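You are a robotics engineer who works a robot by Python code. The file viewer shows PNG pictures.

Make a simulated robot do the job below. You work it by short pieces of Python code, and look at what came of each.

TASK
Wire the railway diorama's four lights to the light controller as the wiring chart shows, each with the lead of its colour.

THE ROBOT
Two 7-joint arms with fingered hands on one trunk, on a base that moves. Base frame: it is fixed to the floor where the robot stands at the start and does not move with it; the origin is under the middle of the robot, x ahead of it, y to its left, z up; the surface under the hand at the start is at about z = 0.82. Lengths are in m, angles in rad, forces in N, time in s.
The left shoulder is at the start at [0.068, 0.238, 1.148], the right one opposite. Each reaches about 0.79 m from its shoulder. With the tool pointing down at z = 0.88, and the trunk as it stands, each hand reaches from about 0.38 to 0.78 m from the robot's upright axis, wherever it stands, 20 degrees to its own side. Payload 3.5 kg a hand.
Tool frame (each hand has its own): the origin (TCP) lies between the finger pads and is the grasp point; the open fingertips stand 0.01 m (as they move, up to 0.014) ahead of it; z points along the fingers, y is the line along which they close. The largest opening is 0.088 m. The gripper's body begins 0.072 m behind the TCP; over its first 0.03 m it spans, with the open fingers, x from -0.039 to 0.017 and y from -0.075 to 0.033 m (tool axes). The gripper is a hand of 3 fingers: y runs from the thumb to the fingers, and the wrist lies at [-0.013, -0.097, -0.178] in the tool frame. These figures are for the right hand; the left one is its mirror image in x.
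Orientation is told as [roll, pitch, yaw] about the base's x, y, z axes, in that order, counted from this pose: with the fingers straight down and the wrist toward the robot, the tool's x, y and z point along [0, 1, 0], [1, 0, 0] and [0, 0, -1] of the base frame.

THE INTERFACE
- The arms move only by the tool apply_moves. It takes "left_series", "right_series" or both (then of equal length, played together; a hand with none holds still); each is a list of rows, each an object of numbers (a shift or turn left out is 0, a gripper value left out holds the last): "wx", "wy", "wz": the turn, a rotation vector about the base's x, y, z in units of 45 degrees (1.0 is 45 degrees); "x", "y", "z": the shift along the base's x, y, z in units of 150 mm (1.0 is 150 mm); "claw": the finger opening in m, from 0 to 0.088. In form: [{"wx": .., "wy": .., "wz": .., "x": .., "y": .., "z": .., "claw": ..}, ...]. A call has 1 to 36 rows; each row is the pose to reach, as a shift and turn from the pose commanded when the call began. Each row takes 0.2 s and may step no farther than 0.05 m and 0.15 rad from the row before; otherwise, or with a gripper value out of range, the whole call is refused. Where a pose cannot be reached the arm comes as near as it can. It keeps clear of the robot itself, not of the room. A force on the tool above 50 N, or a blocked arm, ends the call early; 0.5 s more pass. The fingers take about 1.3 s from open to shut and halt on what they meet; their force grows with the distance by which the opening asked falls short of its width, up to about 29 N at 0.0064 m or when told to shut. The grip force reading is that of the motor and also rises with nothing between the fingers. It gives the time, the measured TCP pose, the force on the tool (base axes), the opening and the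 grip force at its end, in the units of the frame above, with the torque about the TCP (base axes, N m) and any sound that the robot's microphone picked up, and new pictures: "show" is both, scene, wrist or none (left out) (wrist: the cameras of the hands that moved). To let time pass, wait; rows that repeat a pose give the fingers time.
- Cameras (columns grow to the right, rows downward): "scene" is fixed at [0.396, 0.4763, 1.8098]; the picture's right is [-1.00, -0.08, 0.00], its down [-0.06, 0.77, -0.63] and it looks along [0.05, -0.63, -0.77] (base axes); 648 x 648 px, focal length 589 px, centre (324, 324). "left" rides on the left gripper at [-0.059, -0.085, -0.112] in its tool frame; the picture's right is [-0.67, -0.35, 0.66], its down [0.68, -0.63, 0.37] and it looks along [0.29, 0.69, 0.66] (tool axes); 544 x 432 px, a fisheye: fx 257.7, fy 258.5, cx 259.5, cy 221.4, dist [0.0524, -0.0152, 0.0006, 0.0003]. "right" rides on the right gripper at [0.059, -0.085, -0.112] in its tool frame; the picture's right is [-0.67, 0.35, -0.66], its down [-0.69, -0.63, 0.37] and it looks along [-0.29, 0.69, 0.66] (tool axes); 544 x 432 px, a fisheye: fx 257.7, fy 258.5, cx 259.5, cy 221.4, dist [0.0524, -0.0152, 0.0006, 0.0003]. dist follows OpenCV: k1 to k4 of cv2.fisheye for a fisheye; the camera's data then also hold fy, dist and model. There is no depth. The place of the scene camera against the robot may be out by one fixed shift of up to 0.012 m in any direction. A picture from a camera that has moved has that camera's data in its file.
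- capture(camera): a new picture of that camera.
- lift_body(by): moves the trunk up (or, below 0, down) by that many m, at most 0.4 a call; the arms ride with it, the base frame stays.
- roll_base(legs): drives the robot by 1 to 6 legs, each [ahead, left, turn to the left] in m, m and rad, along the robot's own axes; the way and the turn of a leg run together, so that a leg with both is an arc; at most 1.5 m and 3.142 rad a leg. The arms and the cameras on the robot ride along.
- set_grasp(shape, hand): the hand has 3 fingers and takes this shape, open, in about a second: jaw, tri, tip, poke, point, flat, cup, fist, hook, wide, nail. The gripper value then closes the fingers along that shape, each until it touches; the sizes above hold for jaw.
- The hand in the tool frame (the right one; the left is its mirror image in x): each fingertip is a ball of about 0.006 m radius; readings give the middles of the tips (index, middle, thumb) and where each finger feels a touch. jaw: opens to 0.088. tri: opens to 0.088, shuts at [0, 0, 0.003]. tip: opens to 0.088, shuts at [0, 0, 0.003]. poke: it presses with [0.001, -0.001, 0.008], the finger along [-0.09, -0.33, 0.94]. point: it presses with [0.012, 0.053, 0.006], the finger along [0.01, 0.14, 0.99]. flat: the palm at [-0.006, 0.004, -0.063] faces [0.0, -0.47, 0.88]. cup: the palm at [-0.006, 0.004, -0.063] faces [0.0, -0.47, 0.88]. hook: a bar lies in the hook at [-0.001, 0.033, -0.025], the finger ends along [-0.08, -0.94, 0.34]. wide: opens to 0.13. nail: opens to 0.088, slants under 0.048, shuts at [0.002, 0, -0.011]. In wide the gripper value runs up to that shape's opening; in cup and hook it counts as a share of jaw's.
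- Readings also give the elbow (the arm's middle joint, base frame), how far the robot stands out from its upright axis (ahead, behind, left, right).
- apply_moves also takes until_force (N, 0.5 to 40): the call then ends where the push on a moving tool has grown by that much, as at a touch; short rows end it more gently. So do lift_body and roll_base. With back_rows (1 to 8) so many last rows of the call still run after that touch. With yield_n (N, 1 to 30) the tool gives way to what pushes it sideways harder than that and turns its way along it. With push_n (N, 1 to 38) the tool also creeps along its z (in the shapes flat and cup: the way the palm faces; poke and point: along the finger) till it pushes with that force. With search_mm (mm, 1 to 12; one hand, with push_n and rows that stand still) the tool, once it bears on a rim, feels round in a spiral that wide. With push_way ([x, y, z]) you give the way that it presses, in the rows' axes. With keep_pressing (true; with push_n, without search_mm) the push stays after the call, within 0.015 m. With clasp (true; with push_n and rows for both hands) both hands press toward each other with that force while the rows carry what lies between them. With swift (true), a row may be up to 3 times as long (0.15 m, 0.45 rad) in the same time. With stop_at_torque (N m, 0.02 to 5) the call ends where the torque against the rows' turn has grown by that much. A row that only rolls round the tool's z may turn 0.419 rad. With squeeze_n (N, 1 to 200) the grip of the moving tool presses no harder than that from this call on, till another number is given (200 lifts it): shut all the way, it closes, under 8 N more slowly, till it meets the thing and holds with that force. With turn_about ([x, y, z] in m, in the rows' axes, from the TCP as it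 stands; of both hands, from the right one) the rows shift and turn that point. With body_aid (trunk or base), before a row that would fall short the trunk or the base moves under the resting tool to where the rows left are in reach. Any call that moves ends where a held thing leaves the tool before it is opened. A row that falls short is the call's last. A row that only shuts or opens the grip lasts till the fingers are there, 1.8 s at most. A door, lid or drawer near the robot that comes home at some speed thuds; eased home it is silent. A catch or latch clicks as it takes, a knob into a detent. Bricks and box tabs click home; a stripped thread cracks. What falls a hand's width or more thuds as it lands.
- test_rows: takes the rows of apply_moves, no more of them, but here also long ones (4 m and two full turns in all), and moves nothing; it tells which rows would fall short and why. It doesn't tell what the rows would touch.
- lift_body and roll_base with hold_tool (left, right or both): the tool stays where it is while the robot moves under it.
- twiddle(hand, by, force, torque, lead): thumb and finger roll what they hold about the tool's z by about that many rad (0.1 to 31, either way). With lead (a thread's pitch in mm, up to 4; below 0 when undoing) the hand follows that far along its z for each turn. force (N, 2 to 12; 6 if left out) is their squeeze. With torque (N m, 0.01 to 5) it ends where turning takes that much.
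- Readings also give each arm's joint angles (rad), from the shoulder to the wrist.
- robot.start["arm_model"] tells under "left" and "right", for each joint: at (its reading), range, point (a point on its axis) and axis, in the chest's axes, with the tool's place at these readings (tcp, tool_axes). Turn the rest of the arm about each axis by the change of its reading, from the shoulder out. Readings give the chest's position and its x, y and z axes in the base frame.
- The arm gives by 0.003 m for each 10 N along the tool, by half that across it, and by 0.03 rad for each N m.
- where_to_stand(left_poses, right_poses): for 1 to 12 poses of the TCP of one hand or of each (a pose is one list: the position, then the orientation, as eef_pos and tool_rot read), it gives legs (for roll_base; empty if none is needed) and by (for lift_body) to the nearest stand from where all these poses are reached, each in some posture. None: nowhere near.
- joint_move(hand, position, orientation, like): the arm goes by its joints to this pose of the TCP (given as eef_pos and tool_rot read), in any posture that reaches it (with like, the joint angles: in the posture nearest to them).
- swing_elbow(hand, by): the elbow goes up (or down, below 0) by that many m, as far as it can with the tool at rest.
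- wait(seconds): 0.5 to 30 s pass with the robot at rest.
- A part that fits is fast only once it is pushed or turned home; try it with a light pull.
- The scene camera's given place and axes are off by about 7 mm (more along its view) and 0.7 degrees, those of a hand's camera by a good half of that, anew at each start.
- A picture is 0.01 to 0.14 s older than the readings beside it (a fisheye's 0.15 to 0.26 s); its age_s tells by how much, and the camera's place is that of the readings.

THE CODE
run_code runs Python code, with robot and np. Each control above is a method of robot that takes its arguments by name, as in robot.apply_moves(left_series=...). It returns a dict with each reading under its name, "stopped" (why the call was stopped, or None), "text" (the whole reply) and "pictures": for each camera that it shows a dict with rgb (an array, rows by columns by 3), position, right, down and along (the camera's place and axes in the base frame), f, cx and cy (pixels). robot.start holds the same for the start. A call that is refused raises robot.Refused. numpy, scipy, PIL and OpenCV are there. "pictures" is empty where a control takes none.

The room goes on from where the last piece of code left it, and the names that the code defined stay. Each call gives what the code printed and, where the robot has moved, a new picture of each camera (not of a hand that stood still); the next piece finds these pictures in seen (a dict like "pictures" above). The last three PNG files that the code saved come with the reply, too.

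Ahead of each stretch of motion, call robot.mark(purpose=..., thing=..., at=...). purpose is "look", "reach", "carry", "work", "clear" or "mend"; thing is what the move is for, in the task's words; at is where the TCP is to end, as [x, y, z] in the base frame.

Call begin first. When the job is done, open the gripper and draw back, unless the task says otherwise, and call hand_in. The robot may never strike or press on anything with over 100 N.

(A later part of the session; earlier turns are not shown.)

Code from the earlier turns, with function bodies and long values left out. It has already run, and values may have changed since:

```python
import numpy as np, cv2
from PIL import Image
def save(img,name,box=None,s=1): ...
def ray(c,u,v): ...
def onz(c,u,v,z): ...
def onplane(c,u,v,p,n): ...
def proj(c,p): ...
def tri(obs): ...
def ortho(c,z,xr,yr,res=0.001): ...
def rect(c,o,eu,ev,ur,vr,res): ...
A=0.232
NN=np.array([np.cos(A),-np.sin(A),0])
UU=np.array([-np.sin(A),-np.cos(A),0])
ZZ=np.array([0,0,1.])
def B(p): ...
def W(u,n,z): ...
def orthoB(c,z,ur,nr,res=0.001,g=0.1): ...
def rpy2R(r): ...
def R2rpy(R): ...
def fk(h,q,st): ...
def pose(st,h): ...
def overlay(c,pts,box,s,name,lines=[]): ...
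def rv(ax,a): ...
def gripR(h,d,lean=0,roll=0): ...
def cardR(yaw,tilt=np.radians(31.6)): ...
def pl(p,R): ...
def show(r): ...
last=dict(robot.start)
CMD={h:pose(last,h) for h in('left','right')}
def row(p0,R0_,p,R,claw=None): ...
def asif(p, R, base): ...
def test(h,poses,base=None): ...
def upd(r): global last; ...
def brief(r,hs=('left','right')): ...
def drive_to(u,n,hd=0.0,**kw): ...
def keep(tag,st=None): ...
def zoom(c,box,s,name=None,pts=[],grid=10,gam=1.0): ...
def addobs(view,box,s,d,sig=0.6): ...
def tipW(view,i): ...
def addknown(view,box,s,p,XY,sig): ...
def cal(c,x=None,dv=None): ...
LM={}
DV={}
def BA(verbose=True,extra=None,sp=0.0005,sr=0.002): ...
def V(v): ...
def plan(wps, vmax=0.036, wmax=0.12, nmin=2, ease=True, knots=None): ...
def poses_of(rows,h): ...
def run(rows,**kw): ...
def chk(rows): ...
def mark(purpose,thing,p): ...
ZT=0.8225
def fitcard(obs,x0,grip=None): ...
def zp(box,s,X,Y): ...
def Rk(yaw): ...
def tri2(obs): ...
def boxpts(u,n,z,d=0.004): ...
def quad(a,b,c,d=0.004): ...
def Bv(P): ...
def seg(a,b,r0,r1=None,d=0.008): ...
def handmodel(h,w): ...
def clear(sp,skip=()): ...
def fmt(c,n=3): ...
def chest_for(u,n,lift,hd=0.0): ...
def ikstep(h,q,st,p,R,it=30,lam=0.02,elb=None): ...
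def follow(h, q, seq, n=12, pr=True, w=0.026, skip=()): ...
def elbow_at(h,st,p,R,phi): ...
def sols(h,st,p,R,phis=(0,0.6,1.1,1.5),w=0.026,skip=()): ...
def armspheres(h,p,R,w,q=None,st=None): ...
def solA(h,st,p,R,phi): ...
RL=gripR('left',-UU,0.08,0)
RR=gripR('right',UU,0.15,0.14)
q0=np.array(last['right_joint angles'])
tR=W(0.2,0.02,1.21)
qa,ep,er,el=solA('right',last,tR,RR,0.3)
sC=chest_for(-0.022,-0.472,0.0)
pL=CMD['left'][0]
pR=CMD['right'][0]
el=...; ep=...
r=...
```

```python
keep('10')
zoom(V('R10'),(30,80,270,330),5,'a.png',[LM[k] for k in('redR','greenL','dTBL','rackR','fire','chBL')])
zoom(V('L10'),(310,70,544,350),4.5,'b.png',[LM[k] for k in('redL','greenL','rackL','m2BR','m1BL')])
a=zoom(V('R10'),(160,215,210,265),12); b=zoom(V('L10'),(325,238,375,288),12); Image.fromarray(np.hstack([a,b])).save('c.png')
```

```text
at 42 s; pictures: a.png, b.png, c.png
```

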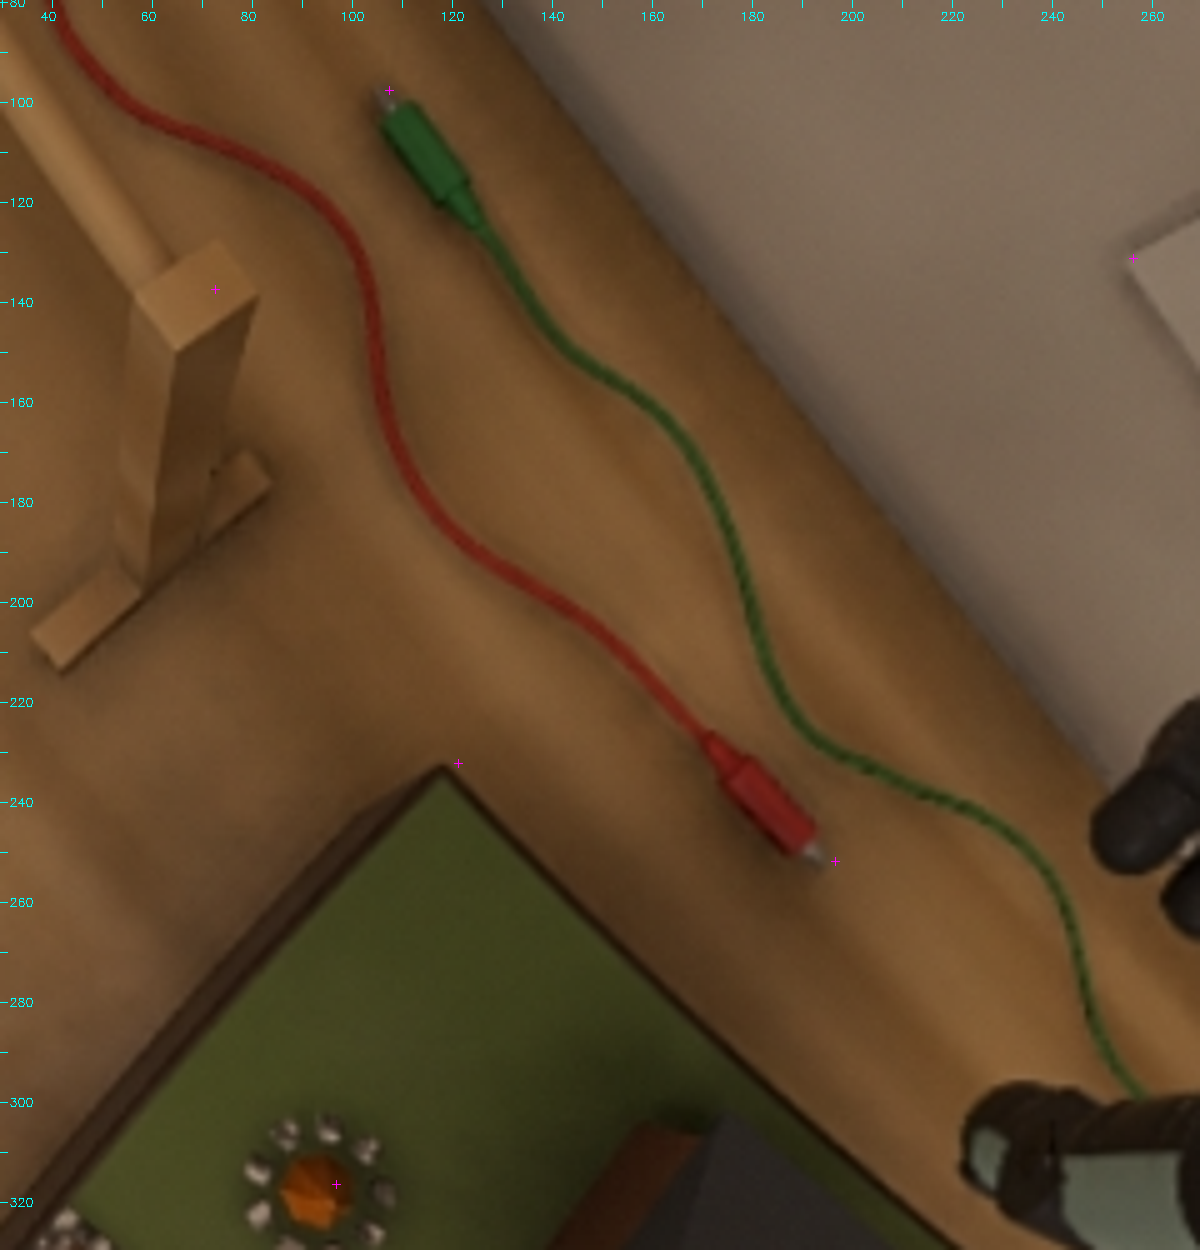

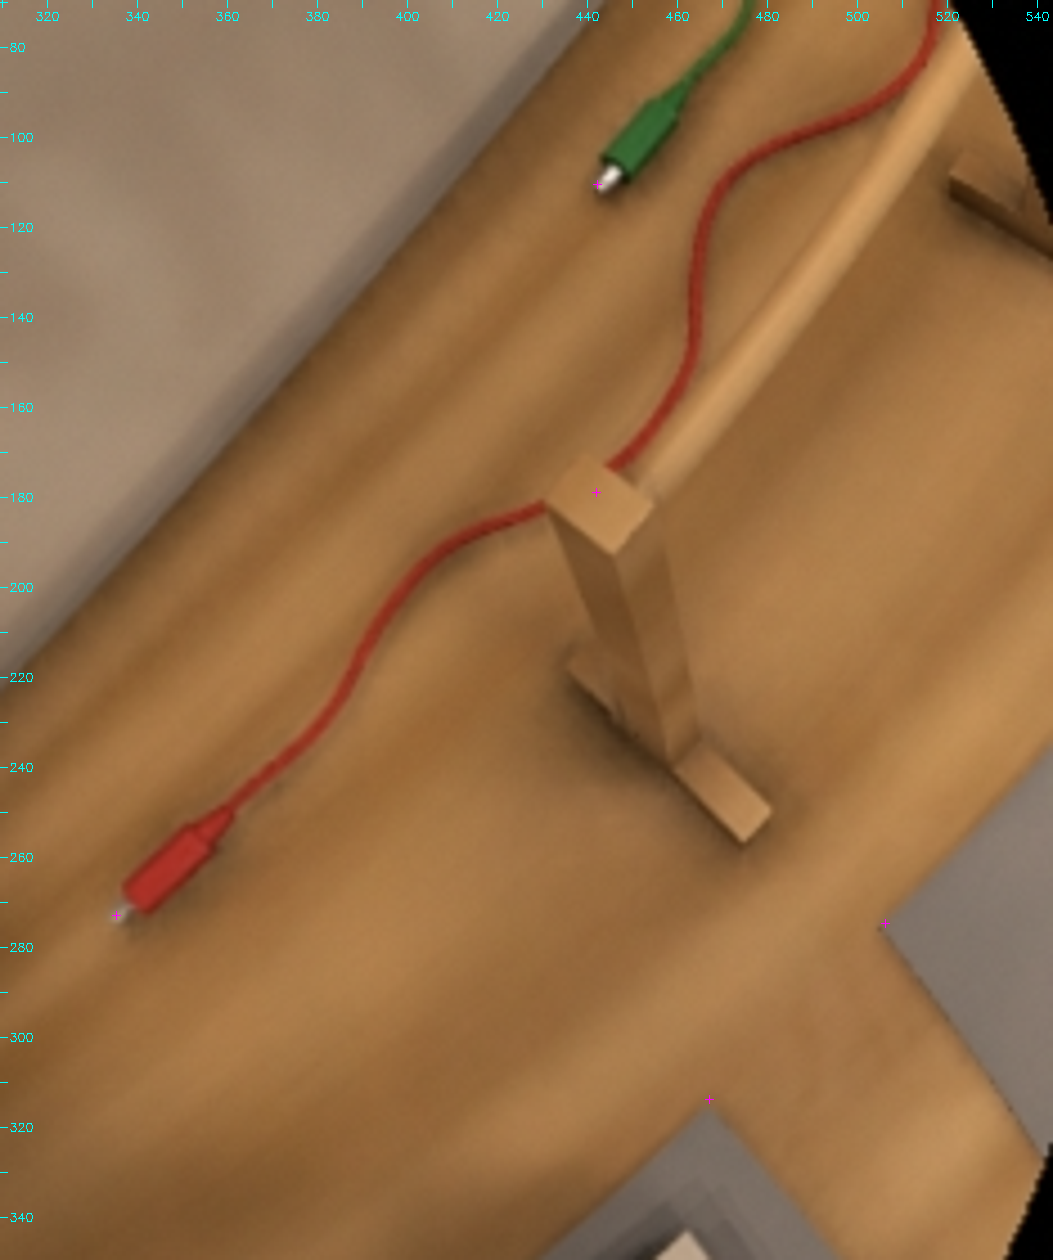

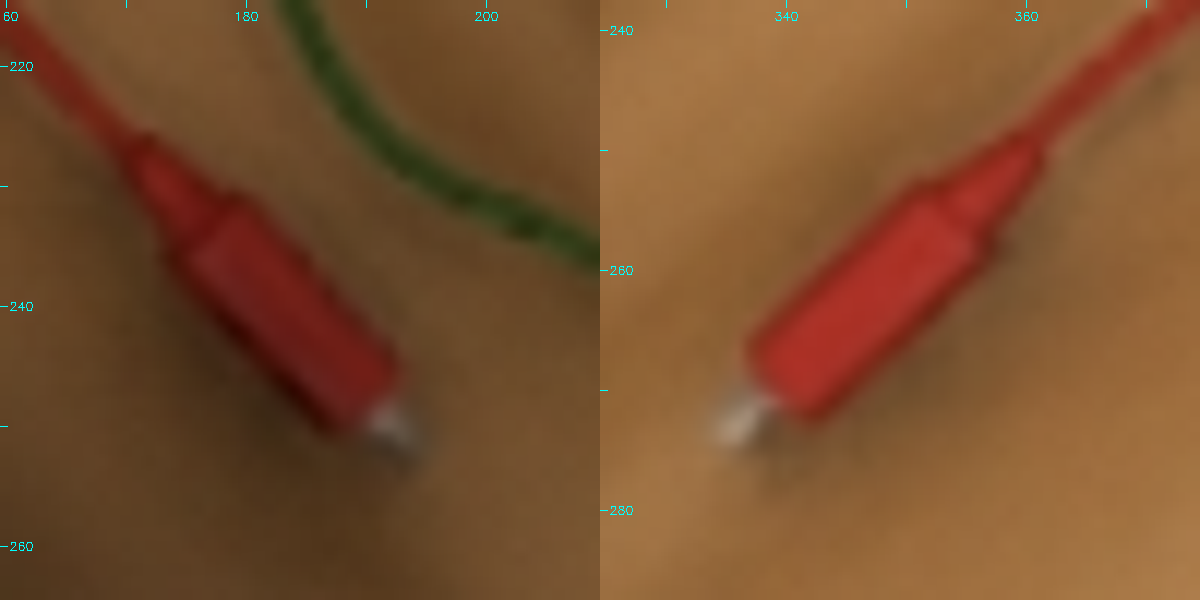

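```python
addobs('R10',(30,80),5,dict(dTBL=(443,768),fire=(316,1193),chBL=(1125,262),rackR=(197,294),greenL=(380,92),redR=(821,862)))
addobs('L10',(310,70),4.5,dict(redL=(116,920),greenL=(601,192),rackL=(600,504),m1BL=(881,928),m2BR=(711,1099)))
BA(sp=0.001,sr=0.003); print(DV)
def plugfit(view,box,s,pts,z):
    return [B(onz(V(view),*zp(box,s,*p),z)) for p in pts]
print(plugfit('R10',(160,215),12,[(412,458),(365,403),(208,232),(137,150)],ZT+0.0055))
print(plugfit('L10',(325,238),12,[(725-600,438),(782-600,385),(958-600,218),(1035-600,143)],ZT+0.0055))
```

```text
cost 51.970302651844236 394
{'scene': array([ 0.0049,  0.0114,  0.0156,  0.0006, -0.0108,  0.0121]), 'left': array([ 0.0011,  0.0012, -0.0028, -0.0049,  0.0016,  0.0047]), 'right': array([ 0.0012, -0.0062, -0.0004, -0.0002, -0.0019, -0.    ])}
res ('R1', 'chBL') [0.2609 1.3843]
res ('R0', 'yelL') [-0.2642 -1.6918]
res ('R2', 'cTFR') [ 0.7479 -1.1505]
known R1 [0.5571 1.5415]
known R1 [-0.0115 -0.47  ]
known L1 [0.0765 1.3089]
known L1 [-0.6625 -0.6209]
known S0 [0.2307 0.6897]
known S0 [-0.5609  0.5094]
known S0 [-0.4068 -0.4961]
known S1 [ 0.64   -0.1316]
known S1 [0.6031 0.2611]
{'L0': array([-0.0008, -0.0004, -0.0002, -0.0005,  0.0009, -0.0005]), 'L1': array([ 0.0014,  0.0015, -0.0001,  0.0014, -0.0006, -0.0002]), 'R0': array([-0.0004,  0.0007,  0.    ,  0.0049, -0.0004, -0.0014]), 'R1': array([ 0.0012,  0.0018, -0.0001, -0.0008,  0.0013, -0.0003]), 'L2': array([-0.0021, -0.0018, -0.0005,  0.001 ,  0.    , -0.0003]), 'R2': array([-0.0011, -0.0001, -0.0002,  0.0002,  0.0008,  0.0011]), 'L10': array([ 0.0001, -0.0003,  0.0008, -0.0011,  0.0004,  0.0001]), 'R10': array([ 0.0017, -0.0006,  0.0002, -0.0013, -0.0002,  0.0011])}
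[array([0.0732, 0.212 , 0.828 ]), array([0.0653, 0.2123, 0.828 ]), array([0.0405, 0.2124, 0.828 ]), array([0.0292, 0.2126, 0.828 ])]
[array([-0.3921,  0.2107,  0.828 ]), array([-0.3838,  0.2107,  0.828 ]), array([-0.3584,  0.2108,  0.828 ]), array([-0.3475,  0.2108,  0.828 ])]
at 42 s; pictures: none, as the robot has not moved
```

```python
gL=W(-0.3838+0.017,0.2107,ZT+0.009); gR=W(0.0653-0.017,0.2123,ZT+0.010)
r=upd(robot.swing_elbow(hand='left',by=0.085)); brief(r,['left'])
rows=plan({'left':[(gL+0.11*ZZ-0.008*NN,RL,0.026),(gL+0.06*ZZ,RL,0.021)],'right':[(gR+0.12*ZZ-0.005*NN,RR,0.026),(gR+0.05*ZZ,RR,0.021)]},vmax=0.022)
def sim(rows,w=0.026,skip=()):
    for k in rows:
        h=k.split('_')[0]; q=last[h+'_joint angles']; worst=[]
        for p,R in poses_of(rows,h):
            q,ep,er,el=ikstep(h,q,last,p,R,8); c=clear(armspheres(h,p,R,w,q,last),skip); worst.append(c[0])
        print(h,'q',np.round(q,2),'err %.4f'%ep,'elb',np.round(B(el),3),'path',fmt(sorted(worst),1),'end',fmt(c))
def now():
    for h in('left','right'): print(h,fmt(clear(armspheres(h,*CMD[h],last[h+'_width'],last[h+'_joint angles'],last))))
sim(rows)
if chk(rows) and r['left_elbow'][2]>1.26: r=run(rows); now()
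```

```text
t 43.6 stopped: None | base [-0.0219 -0.4722] 0.003 chest [0.0174, 0.0238, 1.1509]
  left B [-0.3678  0.1588  1.0025] rot [0.072, 0.005, -0.231] F [0.6, 0.4, 0.2] T [-0.01, 0.03, 0.01] w 0.0322 g 0.1 elb [-0.4552 -0.1974  1.2782] q [2.004, 1.232, -2.094, 1.477, 1.756, -0.771, 0.915]
left q [ 1.7   0.96 -2.05  1.09  1.77 -0.57  0.76] err 0.0000 elb [-0.41  -0.139  1.198] path cam/rack 48 end cam/rack 48 fore/card 49 fing/wall 56
right q [ 1.51  0.29 -1.18  0.66  1.33 -1.37  1.1 ] err 0.0000 elb [ 0.184 -0.102  1.106] path fing/dio 34 end fing/dio 34 flange/hut 43 fing/wall 48
7 rows: ['every row is in reach']
t 46.1 stopped: None | base [-0.0219 -0.4721] 0.003 chest [0.0204, 0.0246, 1.1493]
  left B [-0.3667  0.2141  0.8904] rot [0.086, -0.001, -0.229] F [-0.3, -0.3, -1.1] T [-0.01, 0.01, -0.01] w 0.0218 g 0.1 elb [-0.4114 -0.1397  1.1992] q [1.728, 0.972, -2.065, 1.115, 1.745, -0.565, 0.796]
  right B [0.0474 0.2139 0.8803] rot [-0.15, 0.142, -0.234] F [-0.4, -0.1, 0.6] T [0.01, 0.02, 0.03] w 0.0214 g 0.1 elb [ 0.1924 -0.1001  1.1035] q [1.504, 0.318, -1.166, 0.721, 1.319, -1.405, 1.134]
  >> left joints allow a turn about the tool's z of: [0.0, -1.396]
  >> right joints allow a turn about the tool's z of: [0.349, -0.698]
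left cam/rack 45 fore/card 49 fing/wall 54
right fing/dio 36 flange/hut 42 fing/wall 46
at 46 s; pictures: scene, right, left
```

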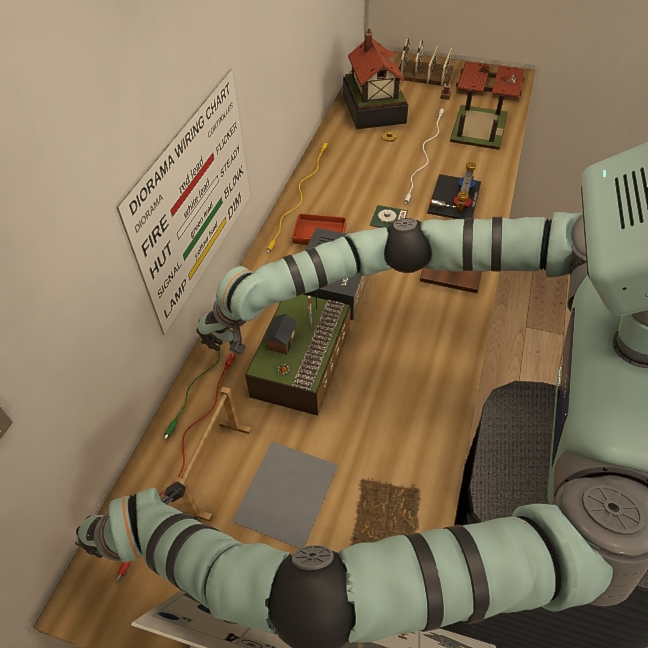

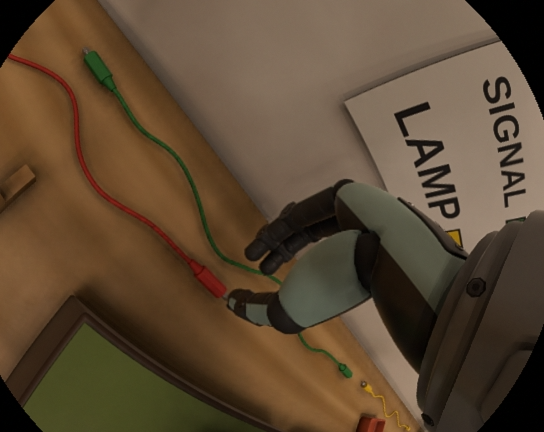

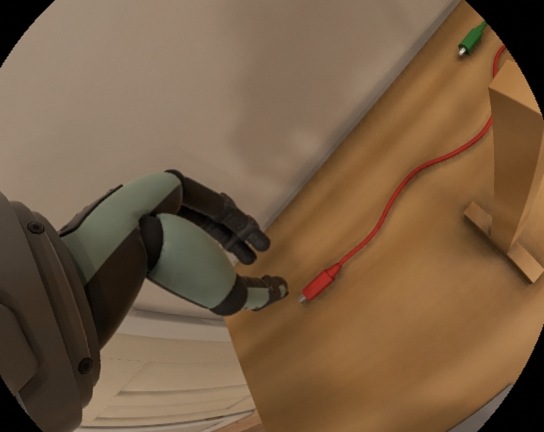

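```python
keep('11')
a=zoom(V('R11'),(175,240,255,320),8,gam=0.7); b=zoom(V('L11'),(280,245,360,325),8,gam=0.8); Image.fromarray(np.hstack([a,b])).save('a.png')
def top(view,ctr,z,half=(0.04,0.025),res=0.0001,gam=0.7):
    c=V(view); im=rect(c,W(ctr[0],ctr[1],z),UU,NN,(-half[0],half[0]),(-half[1],half[1]),res); im=np.ascontiguousarray((255*(im/255.)**gam).astype(np.uint8))
    for u in np.arange(np.ceil((ctr[0]-half[0])/0.005)*0.005,ctr[0]+half[0],0.005):
        X=int((u-ctr[0]+half[0])/res); cv2.line(im,(X,0),(X,10),(0,255,255),1)
        if round(u*1000)%10==0: cv2.putText(im,'%d'%round(u*1000),(X-14,24),0,0.45,(0,255,255),1)
    for n in np.arange(np.ceil((ctr[1]-half[1])/0.005)*0.005,ctr[1]+half[1],0.005):
        Y=int((ctr[1]+half[1]-n)/res); cv2.line(im,(0,Y),(10,Y),(0,255,255),1); cv2.putText(im,'%d'%round(n*1000),(12,Y+4),0,0.45,(0,255,255),1)
    return im
Image.fromarray(np.vstack([top('R11',(0.05,0.212),ZT+0.0055),top('L11',(-0.37,0.211),ZT+0.0055)])).save('b.png')
print(last['left_fingertips'],last['right_fingertips'])
```

```text
[[-0.005, 0.0159, 0.003], [0.0083, 0.0168, 0.0031], [-0.0003, -0.0172, 0.0016]] [[0.0051, 0.0158, 0.0034], [-0.0091, 0.0174, 0.0035], [-0.0002, -0.0167, 0.0027]]
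at 46 s; pictures: a.png, b.png
```

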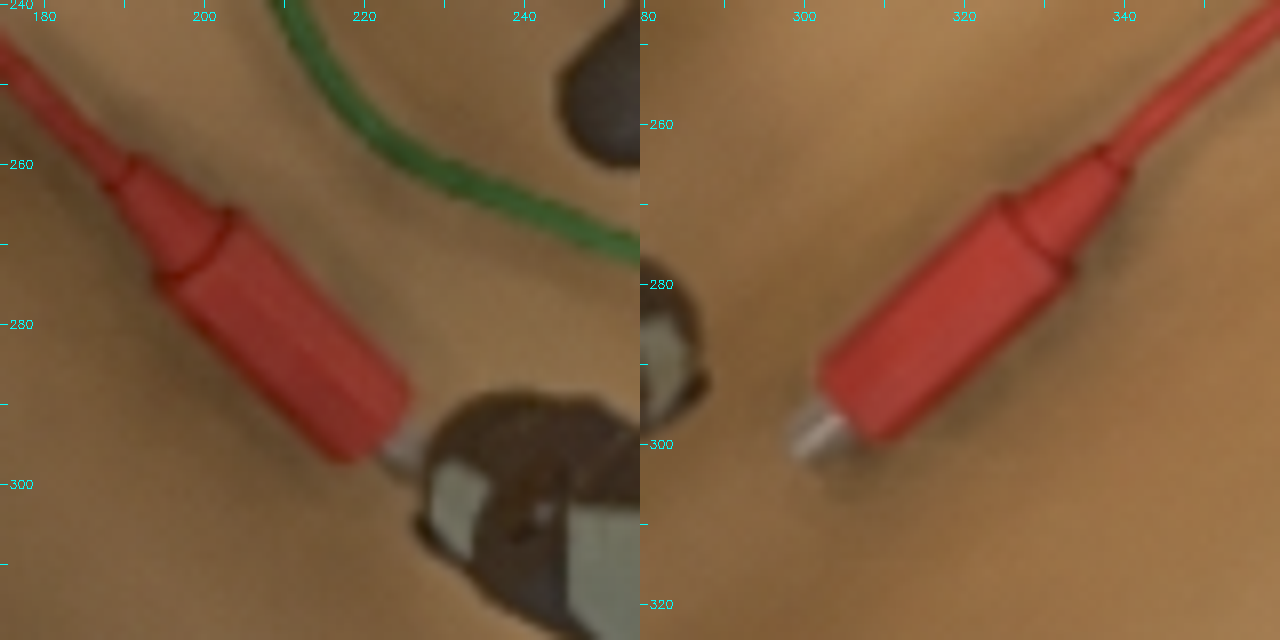

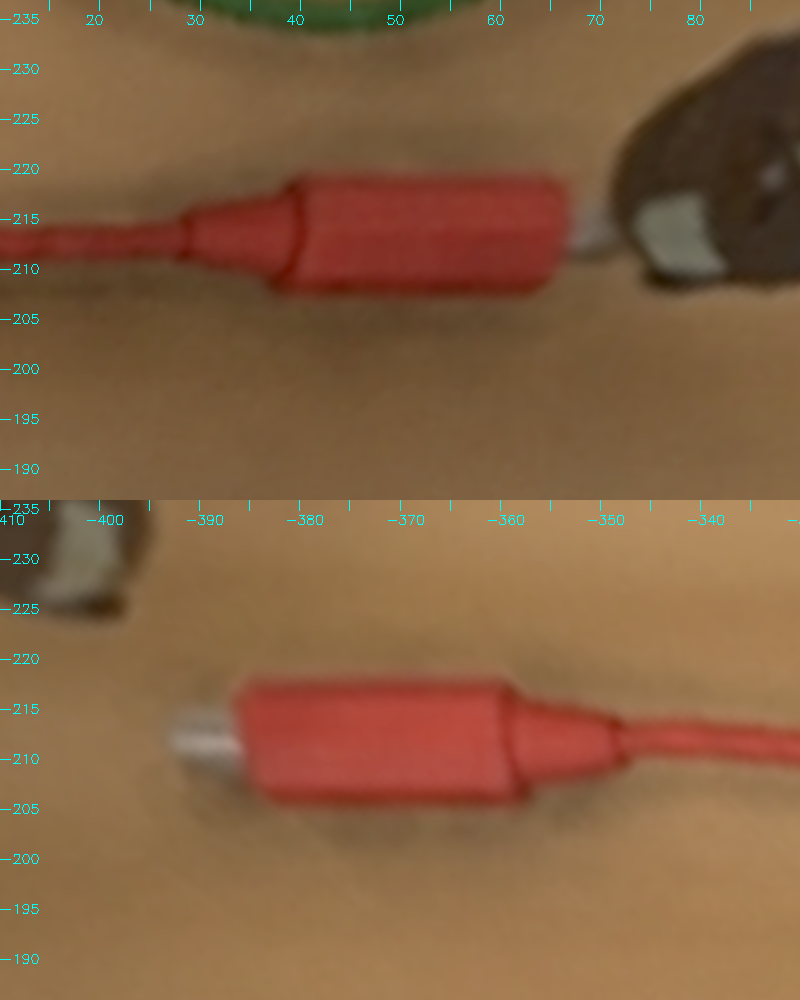

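```python
gL=W(-0.3665,0.2117,ZT+0.009); gR=W(0.0473,0.2134,ZT+0.0113)
def still(rows,n=2):
    for k in rows: rows[k]=rows[k]+[dict(rows[k][-1]) for _ in range(n)]
    return rows
def lin(d,n,claw=None):
    return [dict(x=float(d[0]*i/n/.15),y=float(d[1]*i/n/.15),z=float(d[2]*i/n/.15),**({} if claw is None else {'claw':claw})) for i in range(1,n+1)]
def tips(h): print('  ',h,'tips',last[h+'_fingertips'],'touch',last.get(h+'_touch'))
rows=plan({'left':[(gL+0.006*ZZ,RL,None)],'right':[(gR+0.006*ZZ,RR,None)]},vmax=0.016)
sim(rows); r=run(rows); now()
r=run({'left_series':lin(-0.010*ZZ,8),'right_series':lin(-0.010*ZZ,8)},until_force=2.5); tips('left'); tips('right')
```

```text
left q [ 1.61  0.89 -2.07  1.01  1.7  -0.47  0.79] err 0.0000 elb [-0.401 -0.128  1.165] path cam/rack 17 end cam/rack 17 fore/card 27 l6/card 37
right q [ 1.47  0.23 -1.19  0.56  1.27 -1.27  1.04] err 0.0000 elb [ 0.169 -0.105  1.084] path flange/hut 21 end flange/hut 21 l6/hut 24 cam/rack 26
t 47.3 stopped: None | base [-0.0219 -0.4721] 0.003 chest [0.0204, 0.0247, 1.1494]
  left B [-0.368   0.2097  0.8379] rot [0.075, -0.004, -0.231] F [-0.4, -0.9, 0.0] T [0.01, -0.01, -0.03] w 0.0218 g 0.0 elb [-0.4043 -0.1321  1.1684] q [1.616, 0.916, -2.058, 1.045, 1.672, -0.469, 0.813]
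  right B [0.0471 0.211  0.8405] rot [-0.151, 0.142, -0.232] F [0.4, 0.9, 0.3] T [0.01, 0.01, 0.02] w 0.0214 g 0.0 elb [ 0.1767 -0.1038  1.0853] q [1.461, 0.258, -1.182, 0.623, 1.26, -1.3, 1.084]
  >> left joints allow a turn about the tool's z of: [0.0, 0.0]
  >> right joints allow a turn about the tool's z of: [0.175, -0.524]
left cam/rack 20 fore/card 24 l6/card 34
right flange/hut 18 l6/hut 24 cam/rack 26
t 49.3 stopped: stopped in row 8 (left hand): the force on the tool changed by as much as was asked; the commanded pose now lies on the row's line, as far along as the tool got | base [-0.0219 -0.4721] 0.003 chest [0.0203, 0.0246, 1.1491]
  left B [-0.3674  0.211   0.8304] rot [0.075, -0.004, -0.231] F [0.5, 0.2, -0.4] T [-0.01, -0.03, 0.02] w 0.0226 g 0.2 elb [-0.399  -0.1289  1.1661] q [1.614, 0.895, -2.086, 1.026, 1.689, -0.443, 0.806]
  right B [0.0467 0.212  0.8323] rot [-0.15, 0.142, -0.234] F [0.5, 0.3, -0.2] T [-0.03, -0.01, -0.01] w 0.0218 g 0.1 elb [ 0.1761 -0.1071  1.0832] q [1.452, 0.248, -1.183, 0.604, 1.25, -1.281, 1.077]
  >> left joints allow a turn about the tool's z of: [0.0, 0.0]
  >> right joints allow a turn about the tool's z of: [0.175, -0.524]
  >> stopped in row 8 (left hand): the force on the tool changed by as much as was asked; the commanded pose now lies on the row's line, as far along as the tool got
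   left tips [[-0.005, 0.0159, 0.003], [0.0083, 0.0168, 0.0031], [-0.0003, -0.0172, 0.0016]] touch [[-0.0078, 0.0167, 0.0097], None, None]
   right tips [[0.0051, 0.0158, 0.0034], [-0.0091, 0.0174, 0.0035], [-0.0002, -0.0167, 0.0027]] touch [[0.0082, 0.0171, 0.0093], None, None]
at 49 s; pictures: scene, right, left
```

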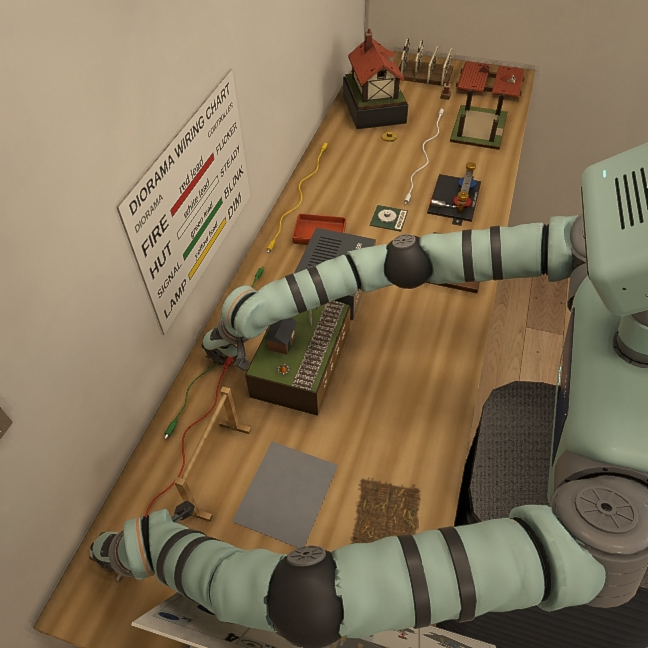

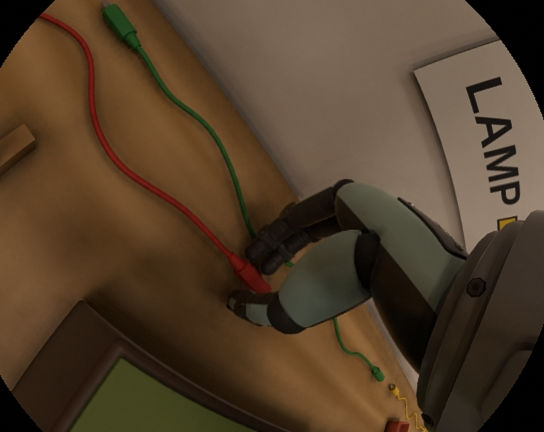

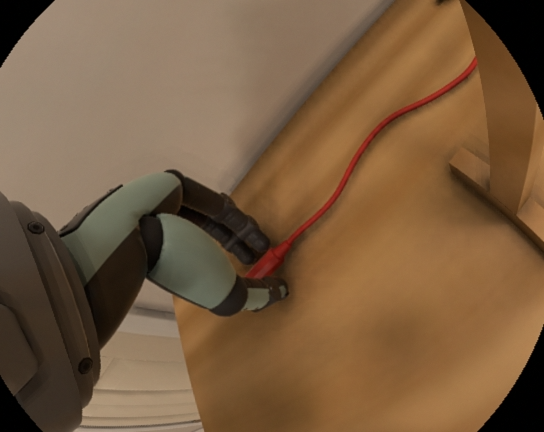

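```python
keep('12'); ZT=0.8203
def plugpts(c,rear,d,r=0.0053):
    return [rear-0.011*d,rear,rear+0.026*d,rear+0.035*d]
a=zoom(V('R12'),(210,220,310,330),6.5,gam=0.6); b=zoom(V('L12'),(215,210,315,320),6.5,gam=0.7); Image.fromarray(np.hstack([a,b])).save('a.png')
Image.fromarray(np.vstack([top('R12',(0.05,0.212),ZT+0.005),top('L12',(-0.37,0.211),ZT+0.005)])).save('b.png')
```

```text
at 49 s; pictures: a.png, b.png
```

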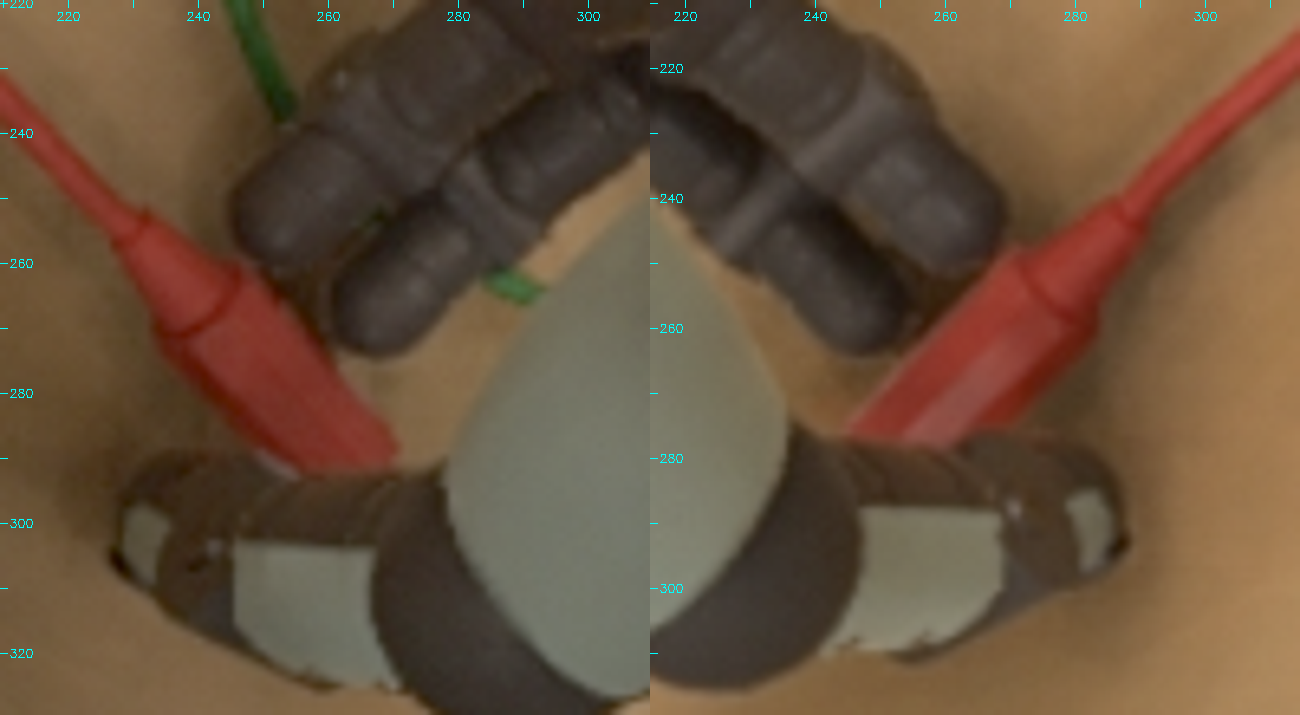

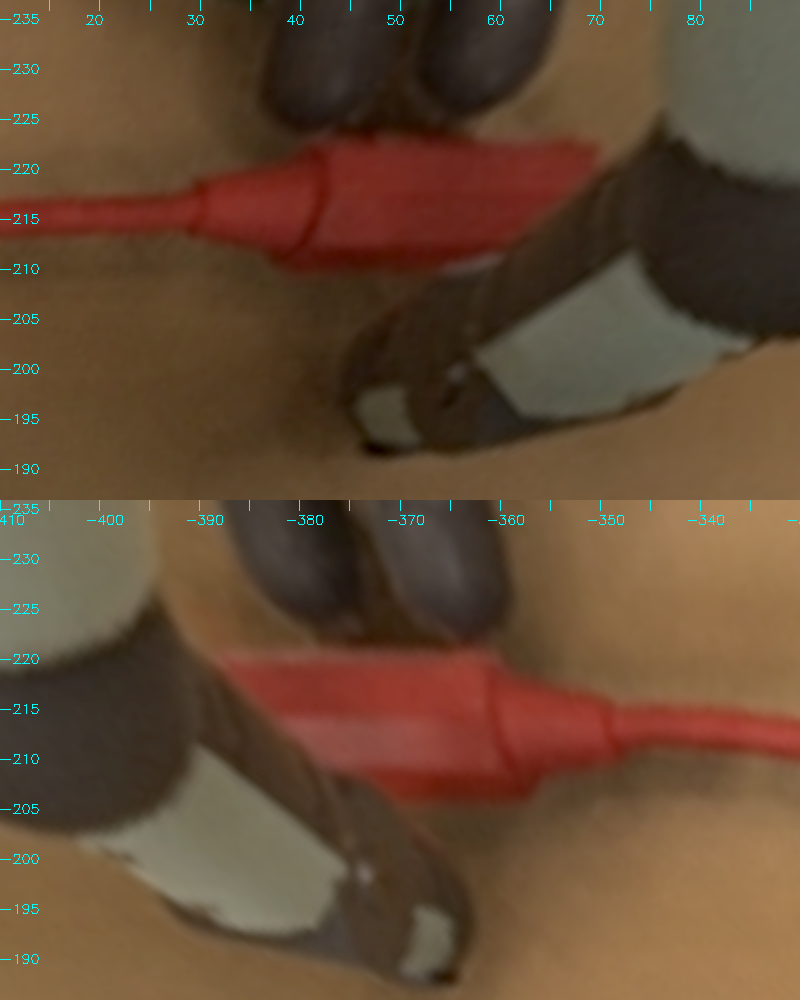

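```python
def rw(d=(0,0,0),claw=None,w=(0,0,0)):
    r=dict(x=float(d[0]/.15),y=float(d[1]/.15),z=float(d[2]/.15),wx=float(w[0]/(np.pi/4)),wy=float(w[1]/(np.pi/4)),wz=float(w[2]/(np.pi/4)))
    if claw is not None: r['claw']=float(claw)
    return r
dR=0.001*UU+0.002*NN-0.001*ZZ; dL=0.001*NN-0.0003*ZZ
r=run({'left_series':[rw(dL,0.016),rw(dL,0.011),rw(dL,0.0)],'right_series':[rw(dR*0.7,0.016),rw(dR,0.011),rw(dR,0.0)]}); tips('left'); tips('right')
```

```text
t 50.7 stopped: None | base [-0.0219 -0.4721] 0.003 chest [0.0179, 0.0252, 1.1486]
  left B [-0.368   0.2121  0.8326] rot [0.073, -0.005, -0.23] F [0.1, 0.8, 5.6] T [-0.03, 0.01, 0.03] w 0.0104 g 17.6 elb [-0.4015 -0.1352  1.1648] q [1.611, 0.892, -2.077, 1.014, 1.702, -0.449, 0.791]
  right B [0.048  0.2139 0.8359] rot [-0.15, 0.138, -0.231] F [0.9, 0.4, 8.9] T [-0.04, 0.01, 0.01] w 0.0125 g 4.7 elb [ 0.1732 -0.1101  1.0843] q [1.461, 0.237, -1.178, 0.572, 1.251, -1.271, 1.052]
  >> left joints allow a turn about the tool's z of: [0.0, 0.0]
  >> right joints allow a turn about the tool's z of: [0.175, -0.524]
   left tips [[-0.0066, 0.008, 0.0023], [0.0079, 0.0102, 0.0032], [0.0005, -0.0052, -0.0009]] touch [[-0.006, 0.0063, 0.0033], [0.0075, 0.0066, 0.0046], [-0.002, -0.0023, 0.0025]]
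   right tips [[0.0054, 0.0082, 0.0019], [-0.0087, 0.0058, -0.0002], [0.001, -0.0053, 0.0004]] touch [[0.0054, 0.0058, 0.0051], [-0.0052, 0.0031, 0.006], None]
at 51 s; pictures: scene, right, left
```

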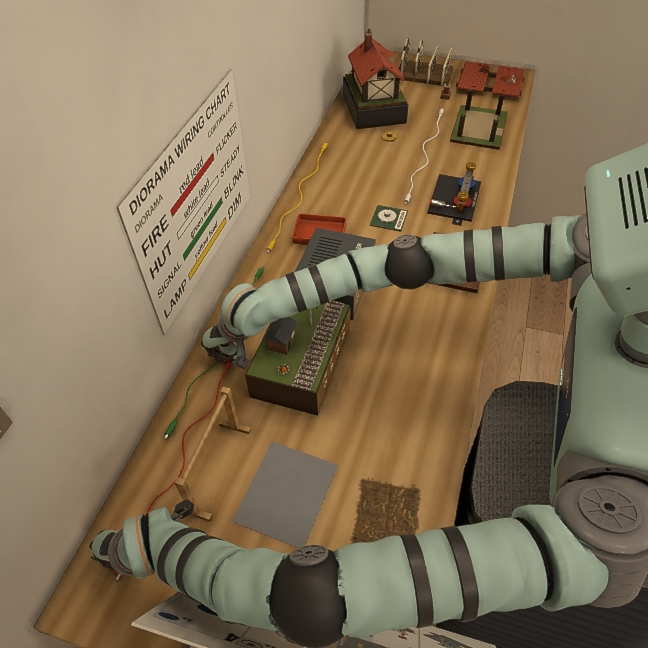

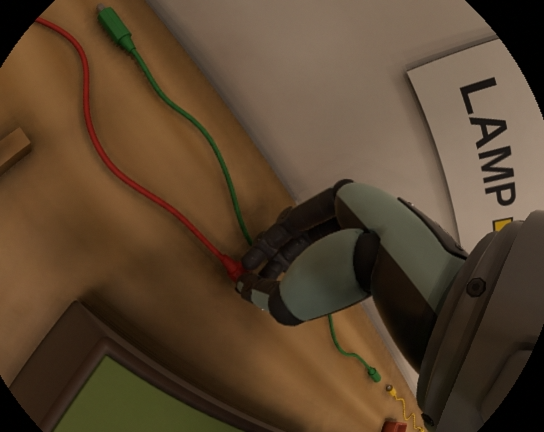

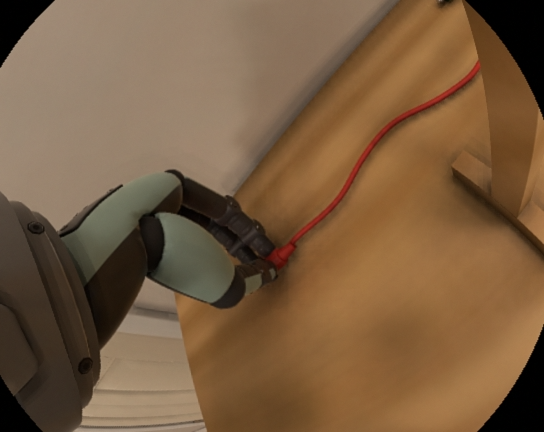

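```python
keep('13')
a=zoom(V('R13'),(210,220,310,330),6.5,gam=0.55); b=zoom(V('L13'),(215,210,315,320),6.5,gam=0.7); Image.fromarray(np.hstack([a,b])).save('a.png')
print(last['text'])
```

```text
clock: 50.7
left_eef_pos: [0.7474, 0.2047, 0.8326]
left_tool_rot: [0.073, -0.005, -0.23]
left_ft_force: [0.1, 0.8, 5.6]
left_torque: [-0.03, 0.01, 0.03]
left_width: 0.0104
left_finger_force: 17.6
left_shape: jaw
left_fingertips: [[-0.0066, 0.008, 0.0023], [0.0079, 0.0102, 0.0032], [0.0005, -0.0052, -0.0009]]
left_touch: [[-0.006, 0.0063, 0.0033], [0.0075, 0.0066, 0.0046], [-0.002, -0.0023, 0.0025]]
left_joint angles: [1.611, 0.892, -2.077, 1.014, 1.702, -0.449, 0.791]
left_elbow: [0.4171, 0.3171, 1.1648]
right_eef_pos: [0.6535, -0.2006, 0.8359]
right_tool_rot: [-0.15, 0.138, -0.231]
right_ft_force: [0.9, 0.4, 8.9]
right_torque: [-0.04, 0.01, 0.01]
right_width: 0.0125
right_finger_force: 4.7
right_shape: jaw
right_fingertips: [[0.0054, 0.0082, 0.0019], [-0.0087, 0.0058, -0.0002], [0.001, -0.0053, 0.0004]]
right_touch: [[0.0054, 0.0058, 0.0051], [-0.0052, 0.0031, 0.006], -]
right_joint angles: [1.461, 0.237, -1.178, 0.572, 1.251, -1.271, 1.052]
right_elbow: [0.3094, -0.2479, 1.0843]
left joints allow a turn about the tool's z of: [0.0, 0.0]
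right joints allow a turn about the tool's z of: [0.175, -0.524]
trunk travel left (down, up): [-0.226, 0.229]
robot x, y, heading: [0.002, 0.0252, -0.229]
stands out: [0.732, 0.256, 0.451, 0.302]
chest position: [0.0179, 0.0252, 1.1486]
chest axes: [[0.964, -0.2253, -0.1415], [0.2274, 0.9738, -0.0007], [0.1379, -0.0315, 0.9899]]
at 51 s; pictures: a.png
```

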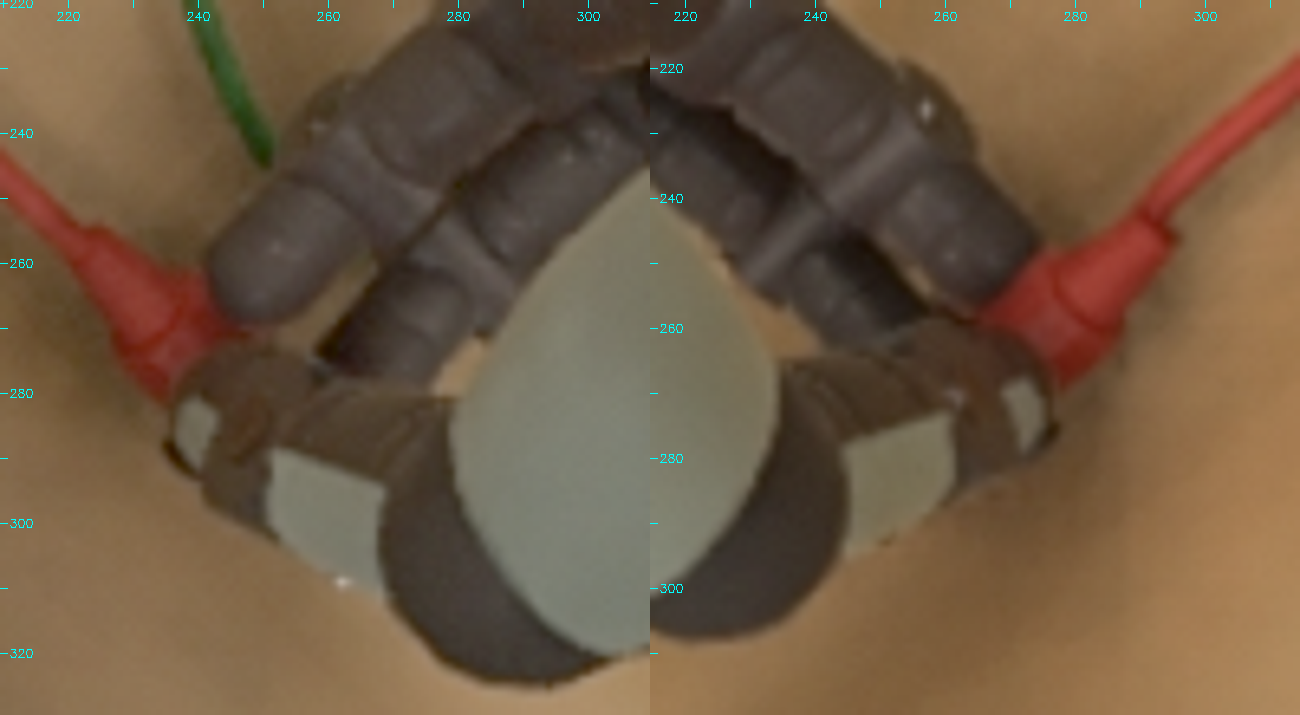

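```python
mark('mend','red lead',gR)
up=0.034*ZZ
rr=[rw((0,0,0),0.02),rw(up*0.25,0.021),rw(up*0.65,0.021),rw(up,0.021)]
r=run({'left_series':rr,'right_series':rr})
r=upd(robot.set_grasp(shape='nail',hand='right')); r=upd(robot.set_grasp(shape='nail',hand='left')); brief(r); tips('left'); tips('right')
```

```text
t 54.9 stopped: None | base [-0.0219 -0.4722] 0.003 chest [0.0204, 0.025, 1.148]
  left B [-0.3665  0.2099  0.8629] rot [0.074, -0.007, -0.232] F [0.1, -0.4, 0.0] T [0.0, 0.04, -0.02] w 0.0214 g 0.1 elb [-0.4074 -0.1349  1.1849] q [1.677, 0.951, -2.072, 1.098, 1.693, -0.501, 0.822]
  right B [0.0495 0.2139 0.8646] rot [-0.15, 0.14, -0.231] F [-0.3, -0.2, -0.9] T [-0.01, 0.03, -0.02] w 0.0197 g 0.1 elb [ 0.1886 -0.1034  1.0921] q [1.482, 0.295, -1.148, 0.686, 1.281, -1.374, 1.112]
  >> left joints allow a turn about the tool's z of: [0.0, -1.396]
  >> right joints allow a turn about the tool's z of: [0.349, -0.698]
t 56.8 stopped: None | base [-0.0219 -0.4721] 0.003 chest [0.0205, 0.025, 1.1481]
  left B [-0.3675  0.2118  0.8629] rot [0.074, -0.006, -0.232] F [0.2, -0.2, 0.2] T [0.01, -0.03, 0.01] w 0.0797 g 0.0 elb [-0.4117 -0.1383  1.1874] q [1.677, 0.951, -2.072, 1.096, 1.696, -0.501, 0.819]
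  right B [0.0496 0.214  0.8644] rot [-0.149, 0.142, -0.233] F [0.7, -0.3, -0.3] T [0.01, -0.05, -0.04] w 0.0882 g 0.0 elb [ 0.1886 -0.1034  1.0921] q [1.482, 0.295, -1.148, 0.686, 1.281, -1.375, 1.112]
   left tips [[-0.0012, 0.0461, 0.0027], [0.0079, -0.0037, -0.0361], [0.0006, -0.0492, 0.0015]] touch None
   right tips [[-0.0002, 0.0502, 0.0017], [-0.0074, -0.0039, -0.0388], [0.0002, -0.05, 0.0003]] touch None
at 57 s; pictures: scene, right, left
```

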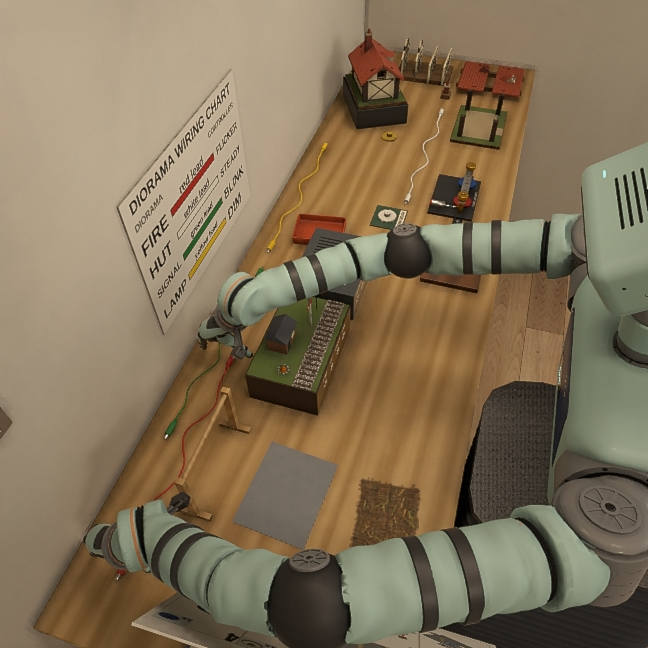

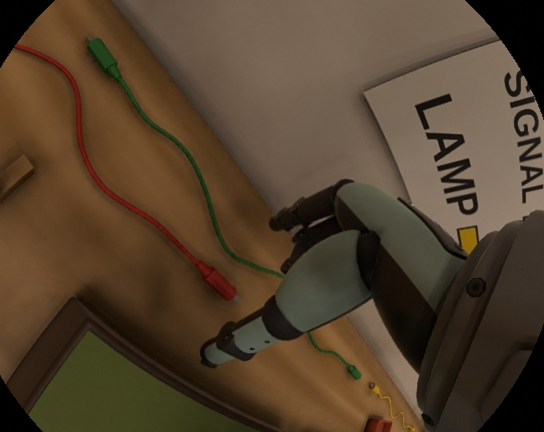

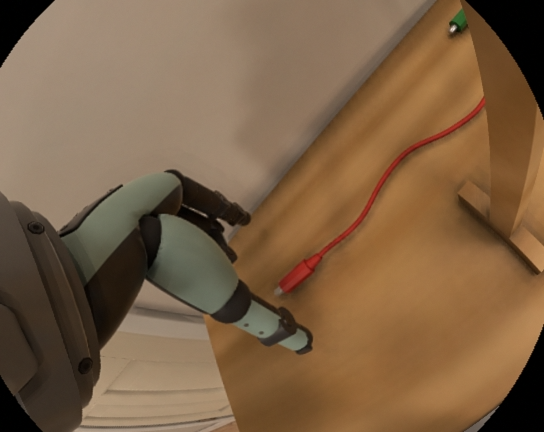

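```python
keep('14')
Image.fromarray(np.vstack([top('R14',(0.05,0.212),ZT+0.005),top('L14',(-0.37,0.211),ZT+0.005)])).save('b.png')
dn=-0.012*ZZ
rr=[rw(dn*i/5,c) for i,c in zip(range(1,6),(0.072,0.058,0.044,0.03,0.022))]+[rw(dn,0.022)]
r=run({'left_series':rr,'right_series':rr}); tips('left'); tips('right')
```

```text
t 60.7 stopped: None | base [-0.0219 -0.4721] 0.003 chest [0.0205, 0.025, 1.1481]
  left B [-0.3669  0.2112  0.8525] rot [0.071, -0.005, -0.232] F [-0.4, 0.8, 0.1] T [0.02, 0.01, 0.02] w 0.0271 g 1.8 elb [-0.406  -0.1344  1.1793] q [1.655, 0.935, -2.07, 1.079, 1.679, -0.483, 0.826]
  right B [0.0491 0.2152 0.8549] rot [-0.149, 0.142, -0.233] F [-0.5, 0.1, -0.6] T [-0.04, 0.0, 0.02] w 0.0249 g 7.9 elb [ 0.1839 -0.1059  1.0891] q [1.47, 0.276, -1.152, 0.649, 1.264, -1.339, 1.089]
  >> left joints allow a turn about the tool's z of: [0.0, -1.222]
  >> right joints allow a turn about the tool's z of: [0.349, -0.524]
   left tips [[-0.0015, 0.0171, -0.0112], [0.0077, -0.0021, -0.0401], [-0.0008, -0.0212, -0.0115]] touch None
   right tips [[0.0006, 0.018, -0.0098], [-0.0074, -0.0039, -0.0388], [0.0012, -0.0203, -0.0122]] touch None
at 61 s; pictures: scene, right, left, b.png
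```

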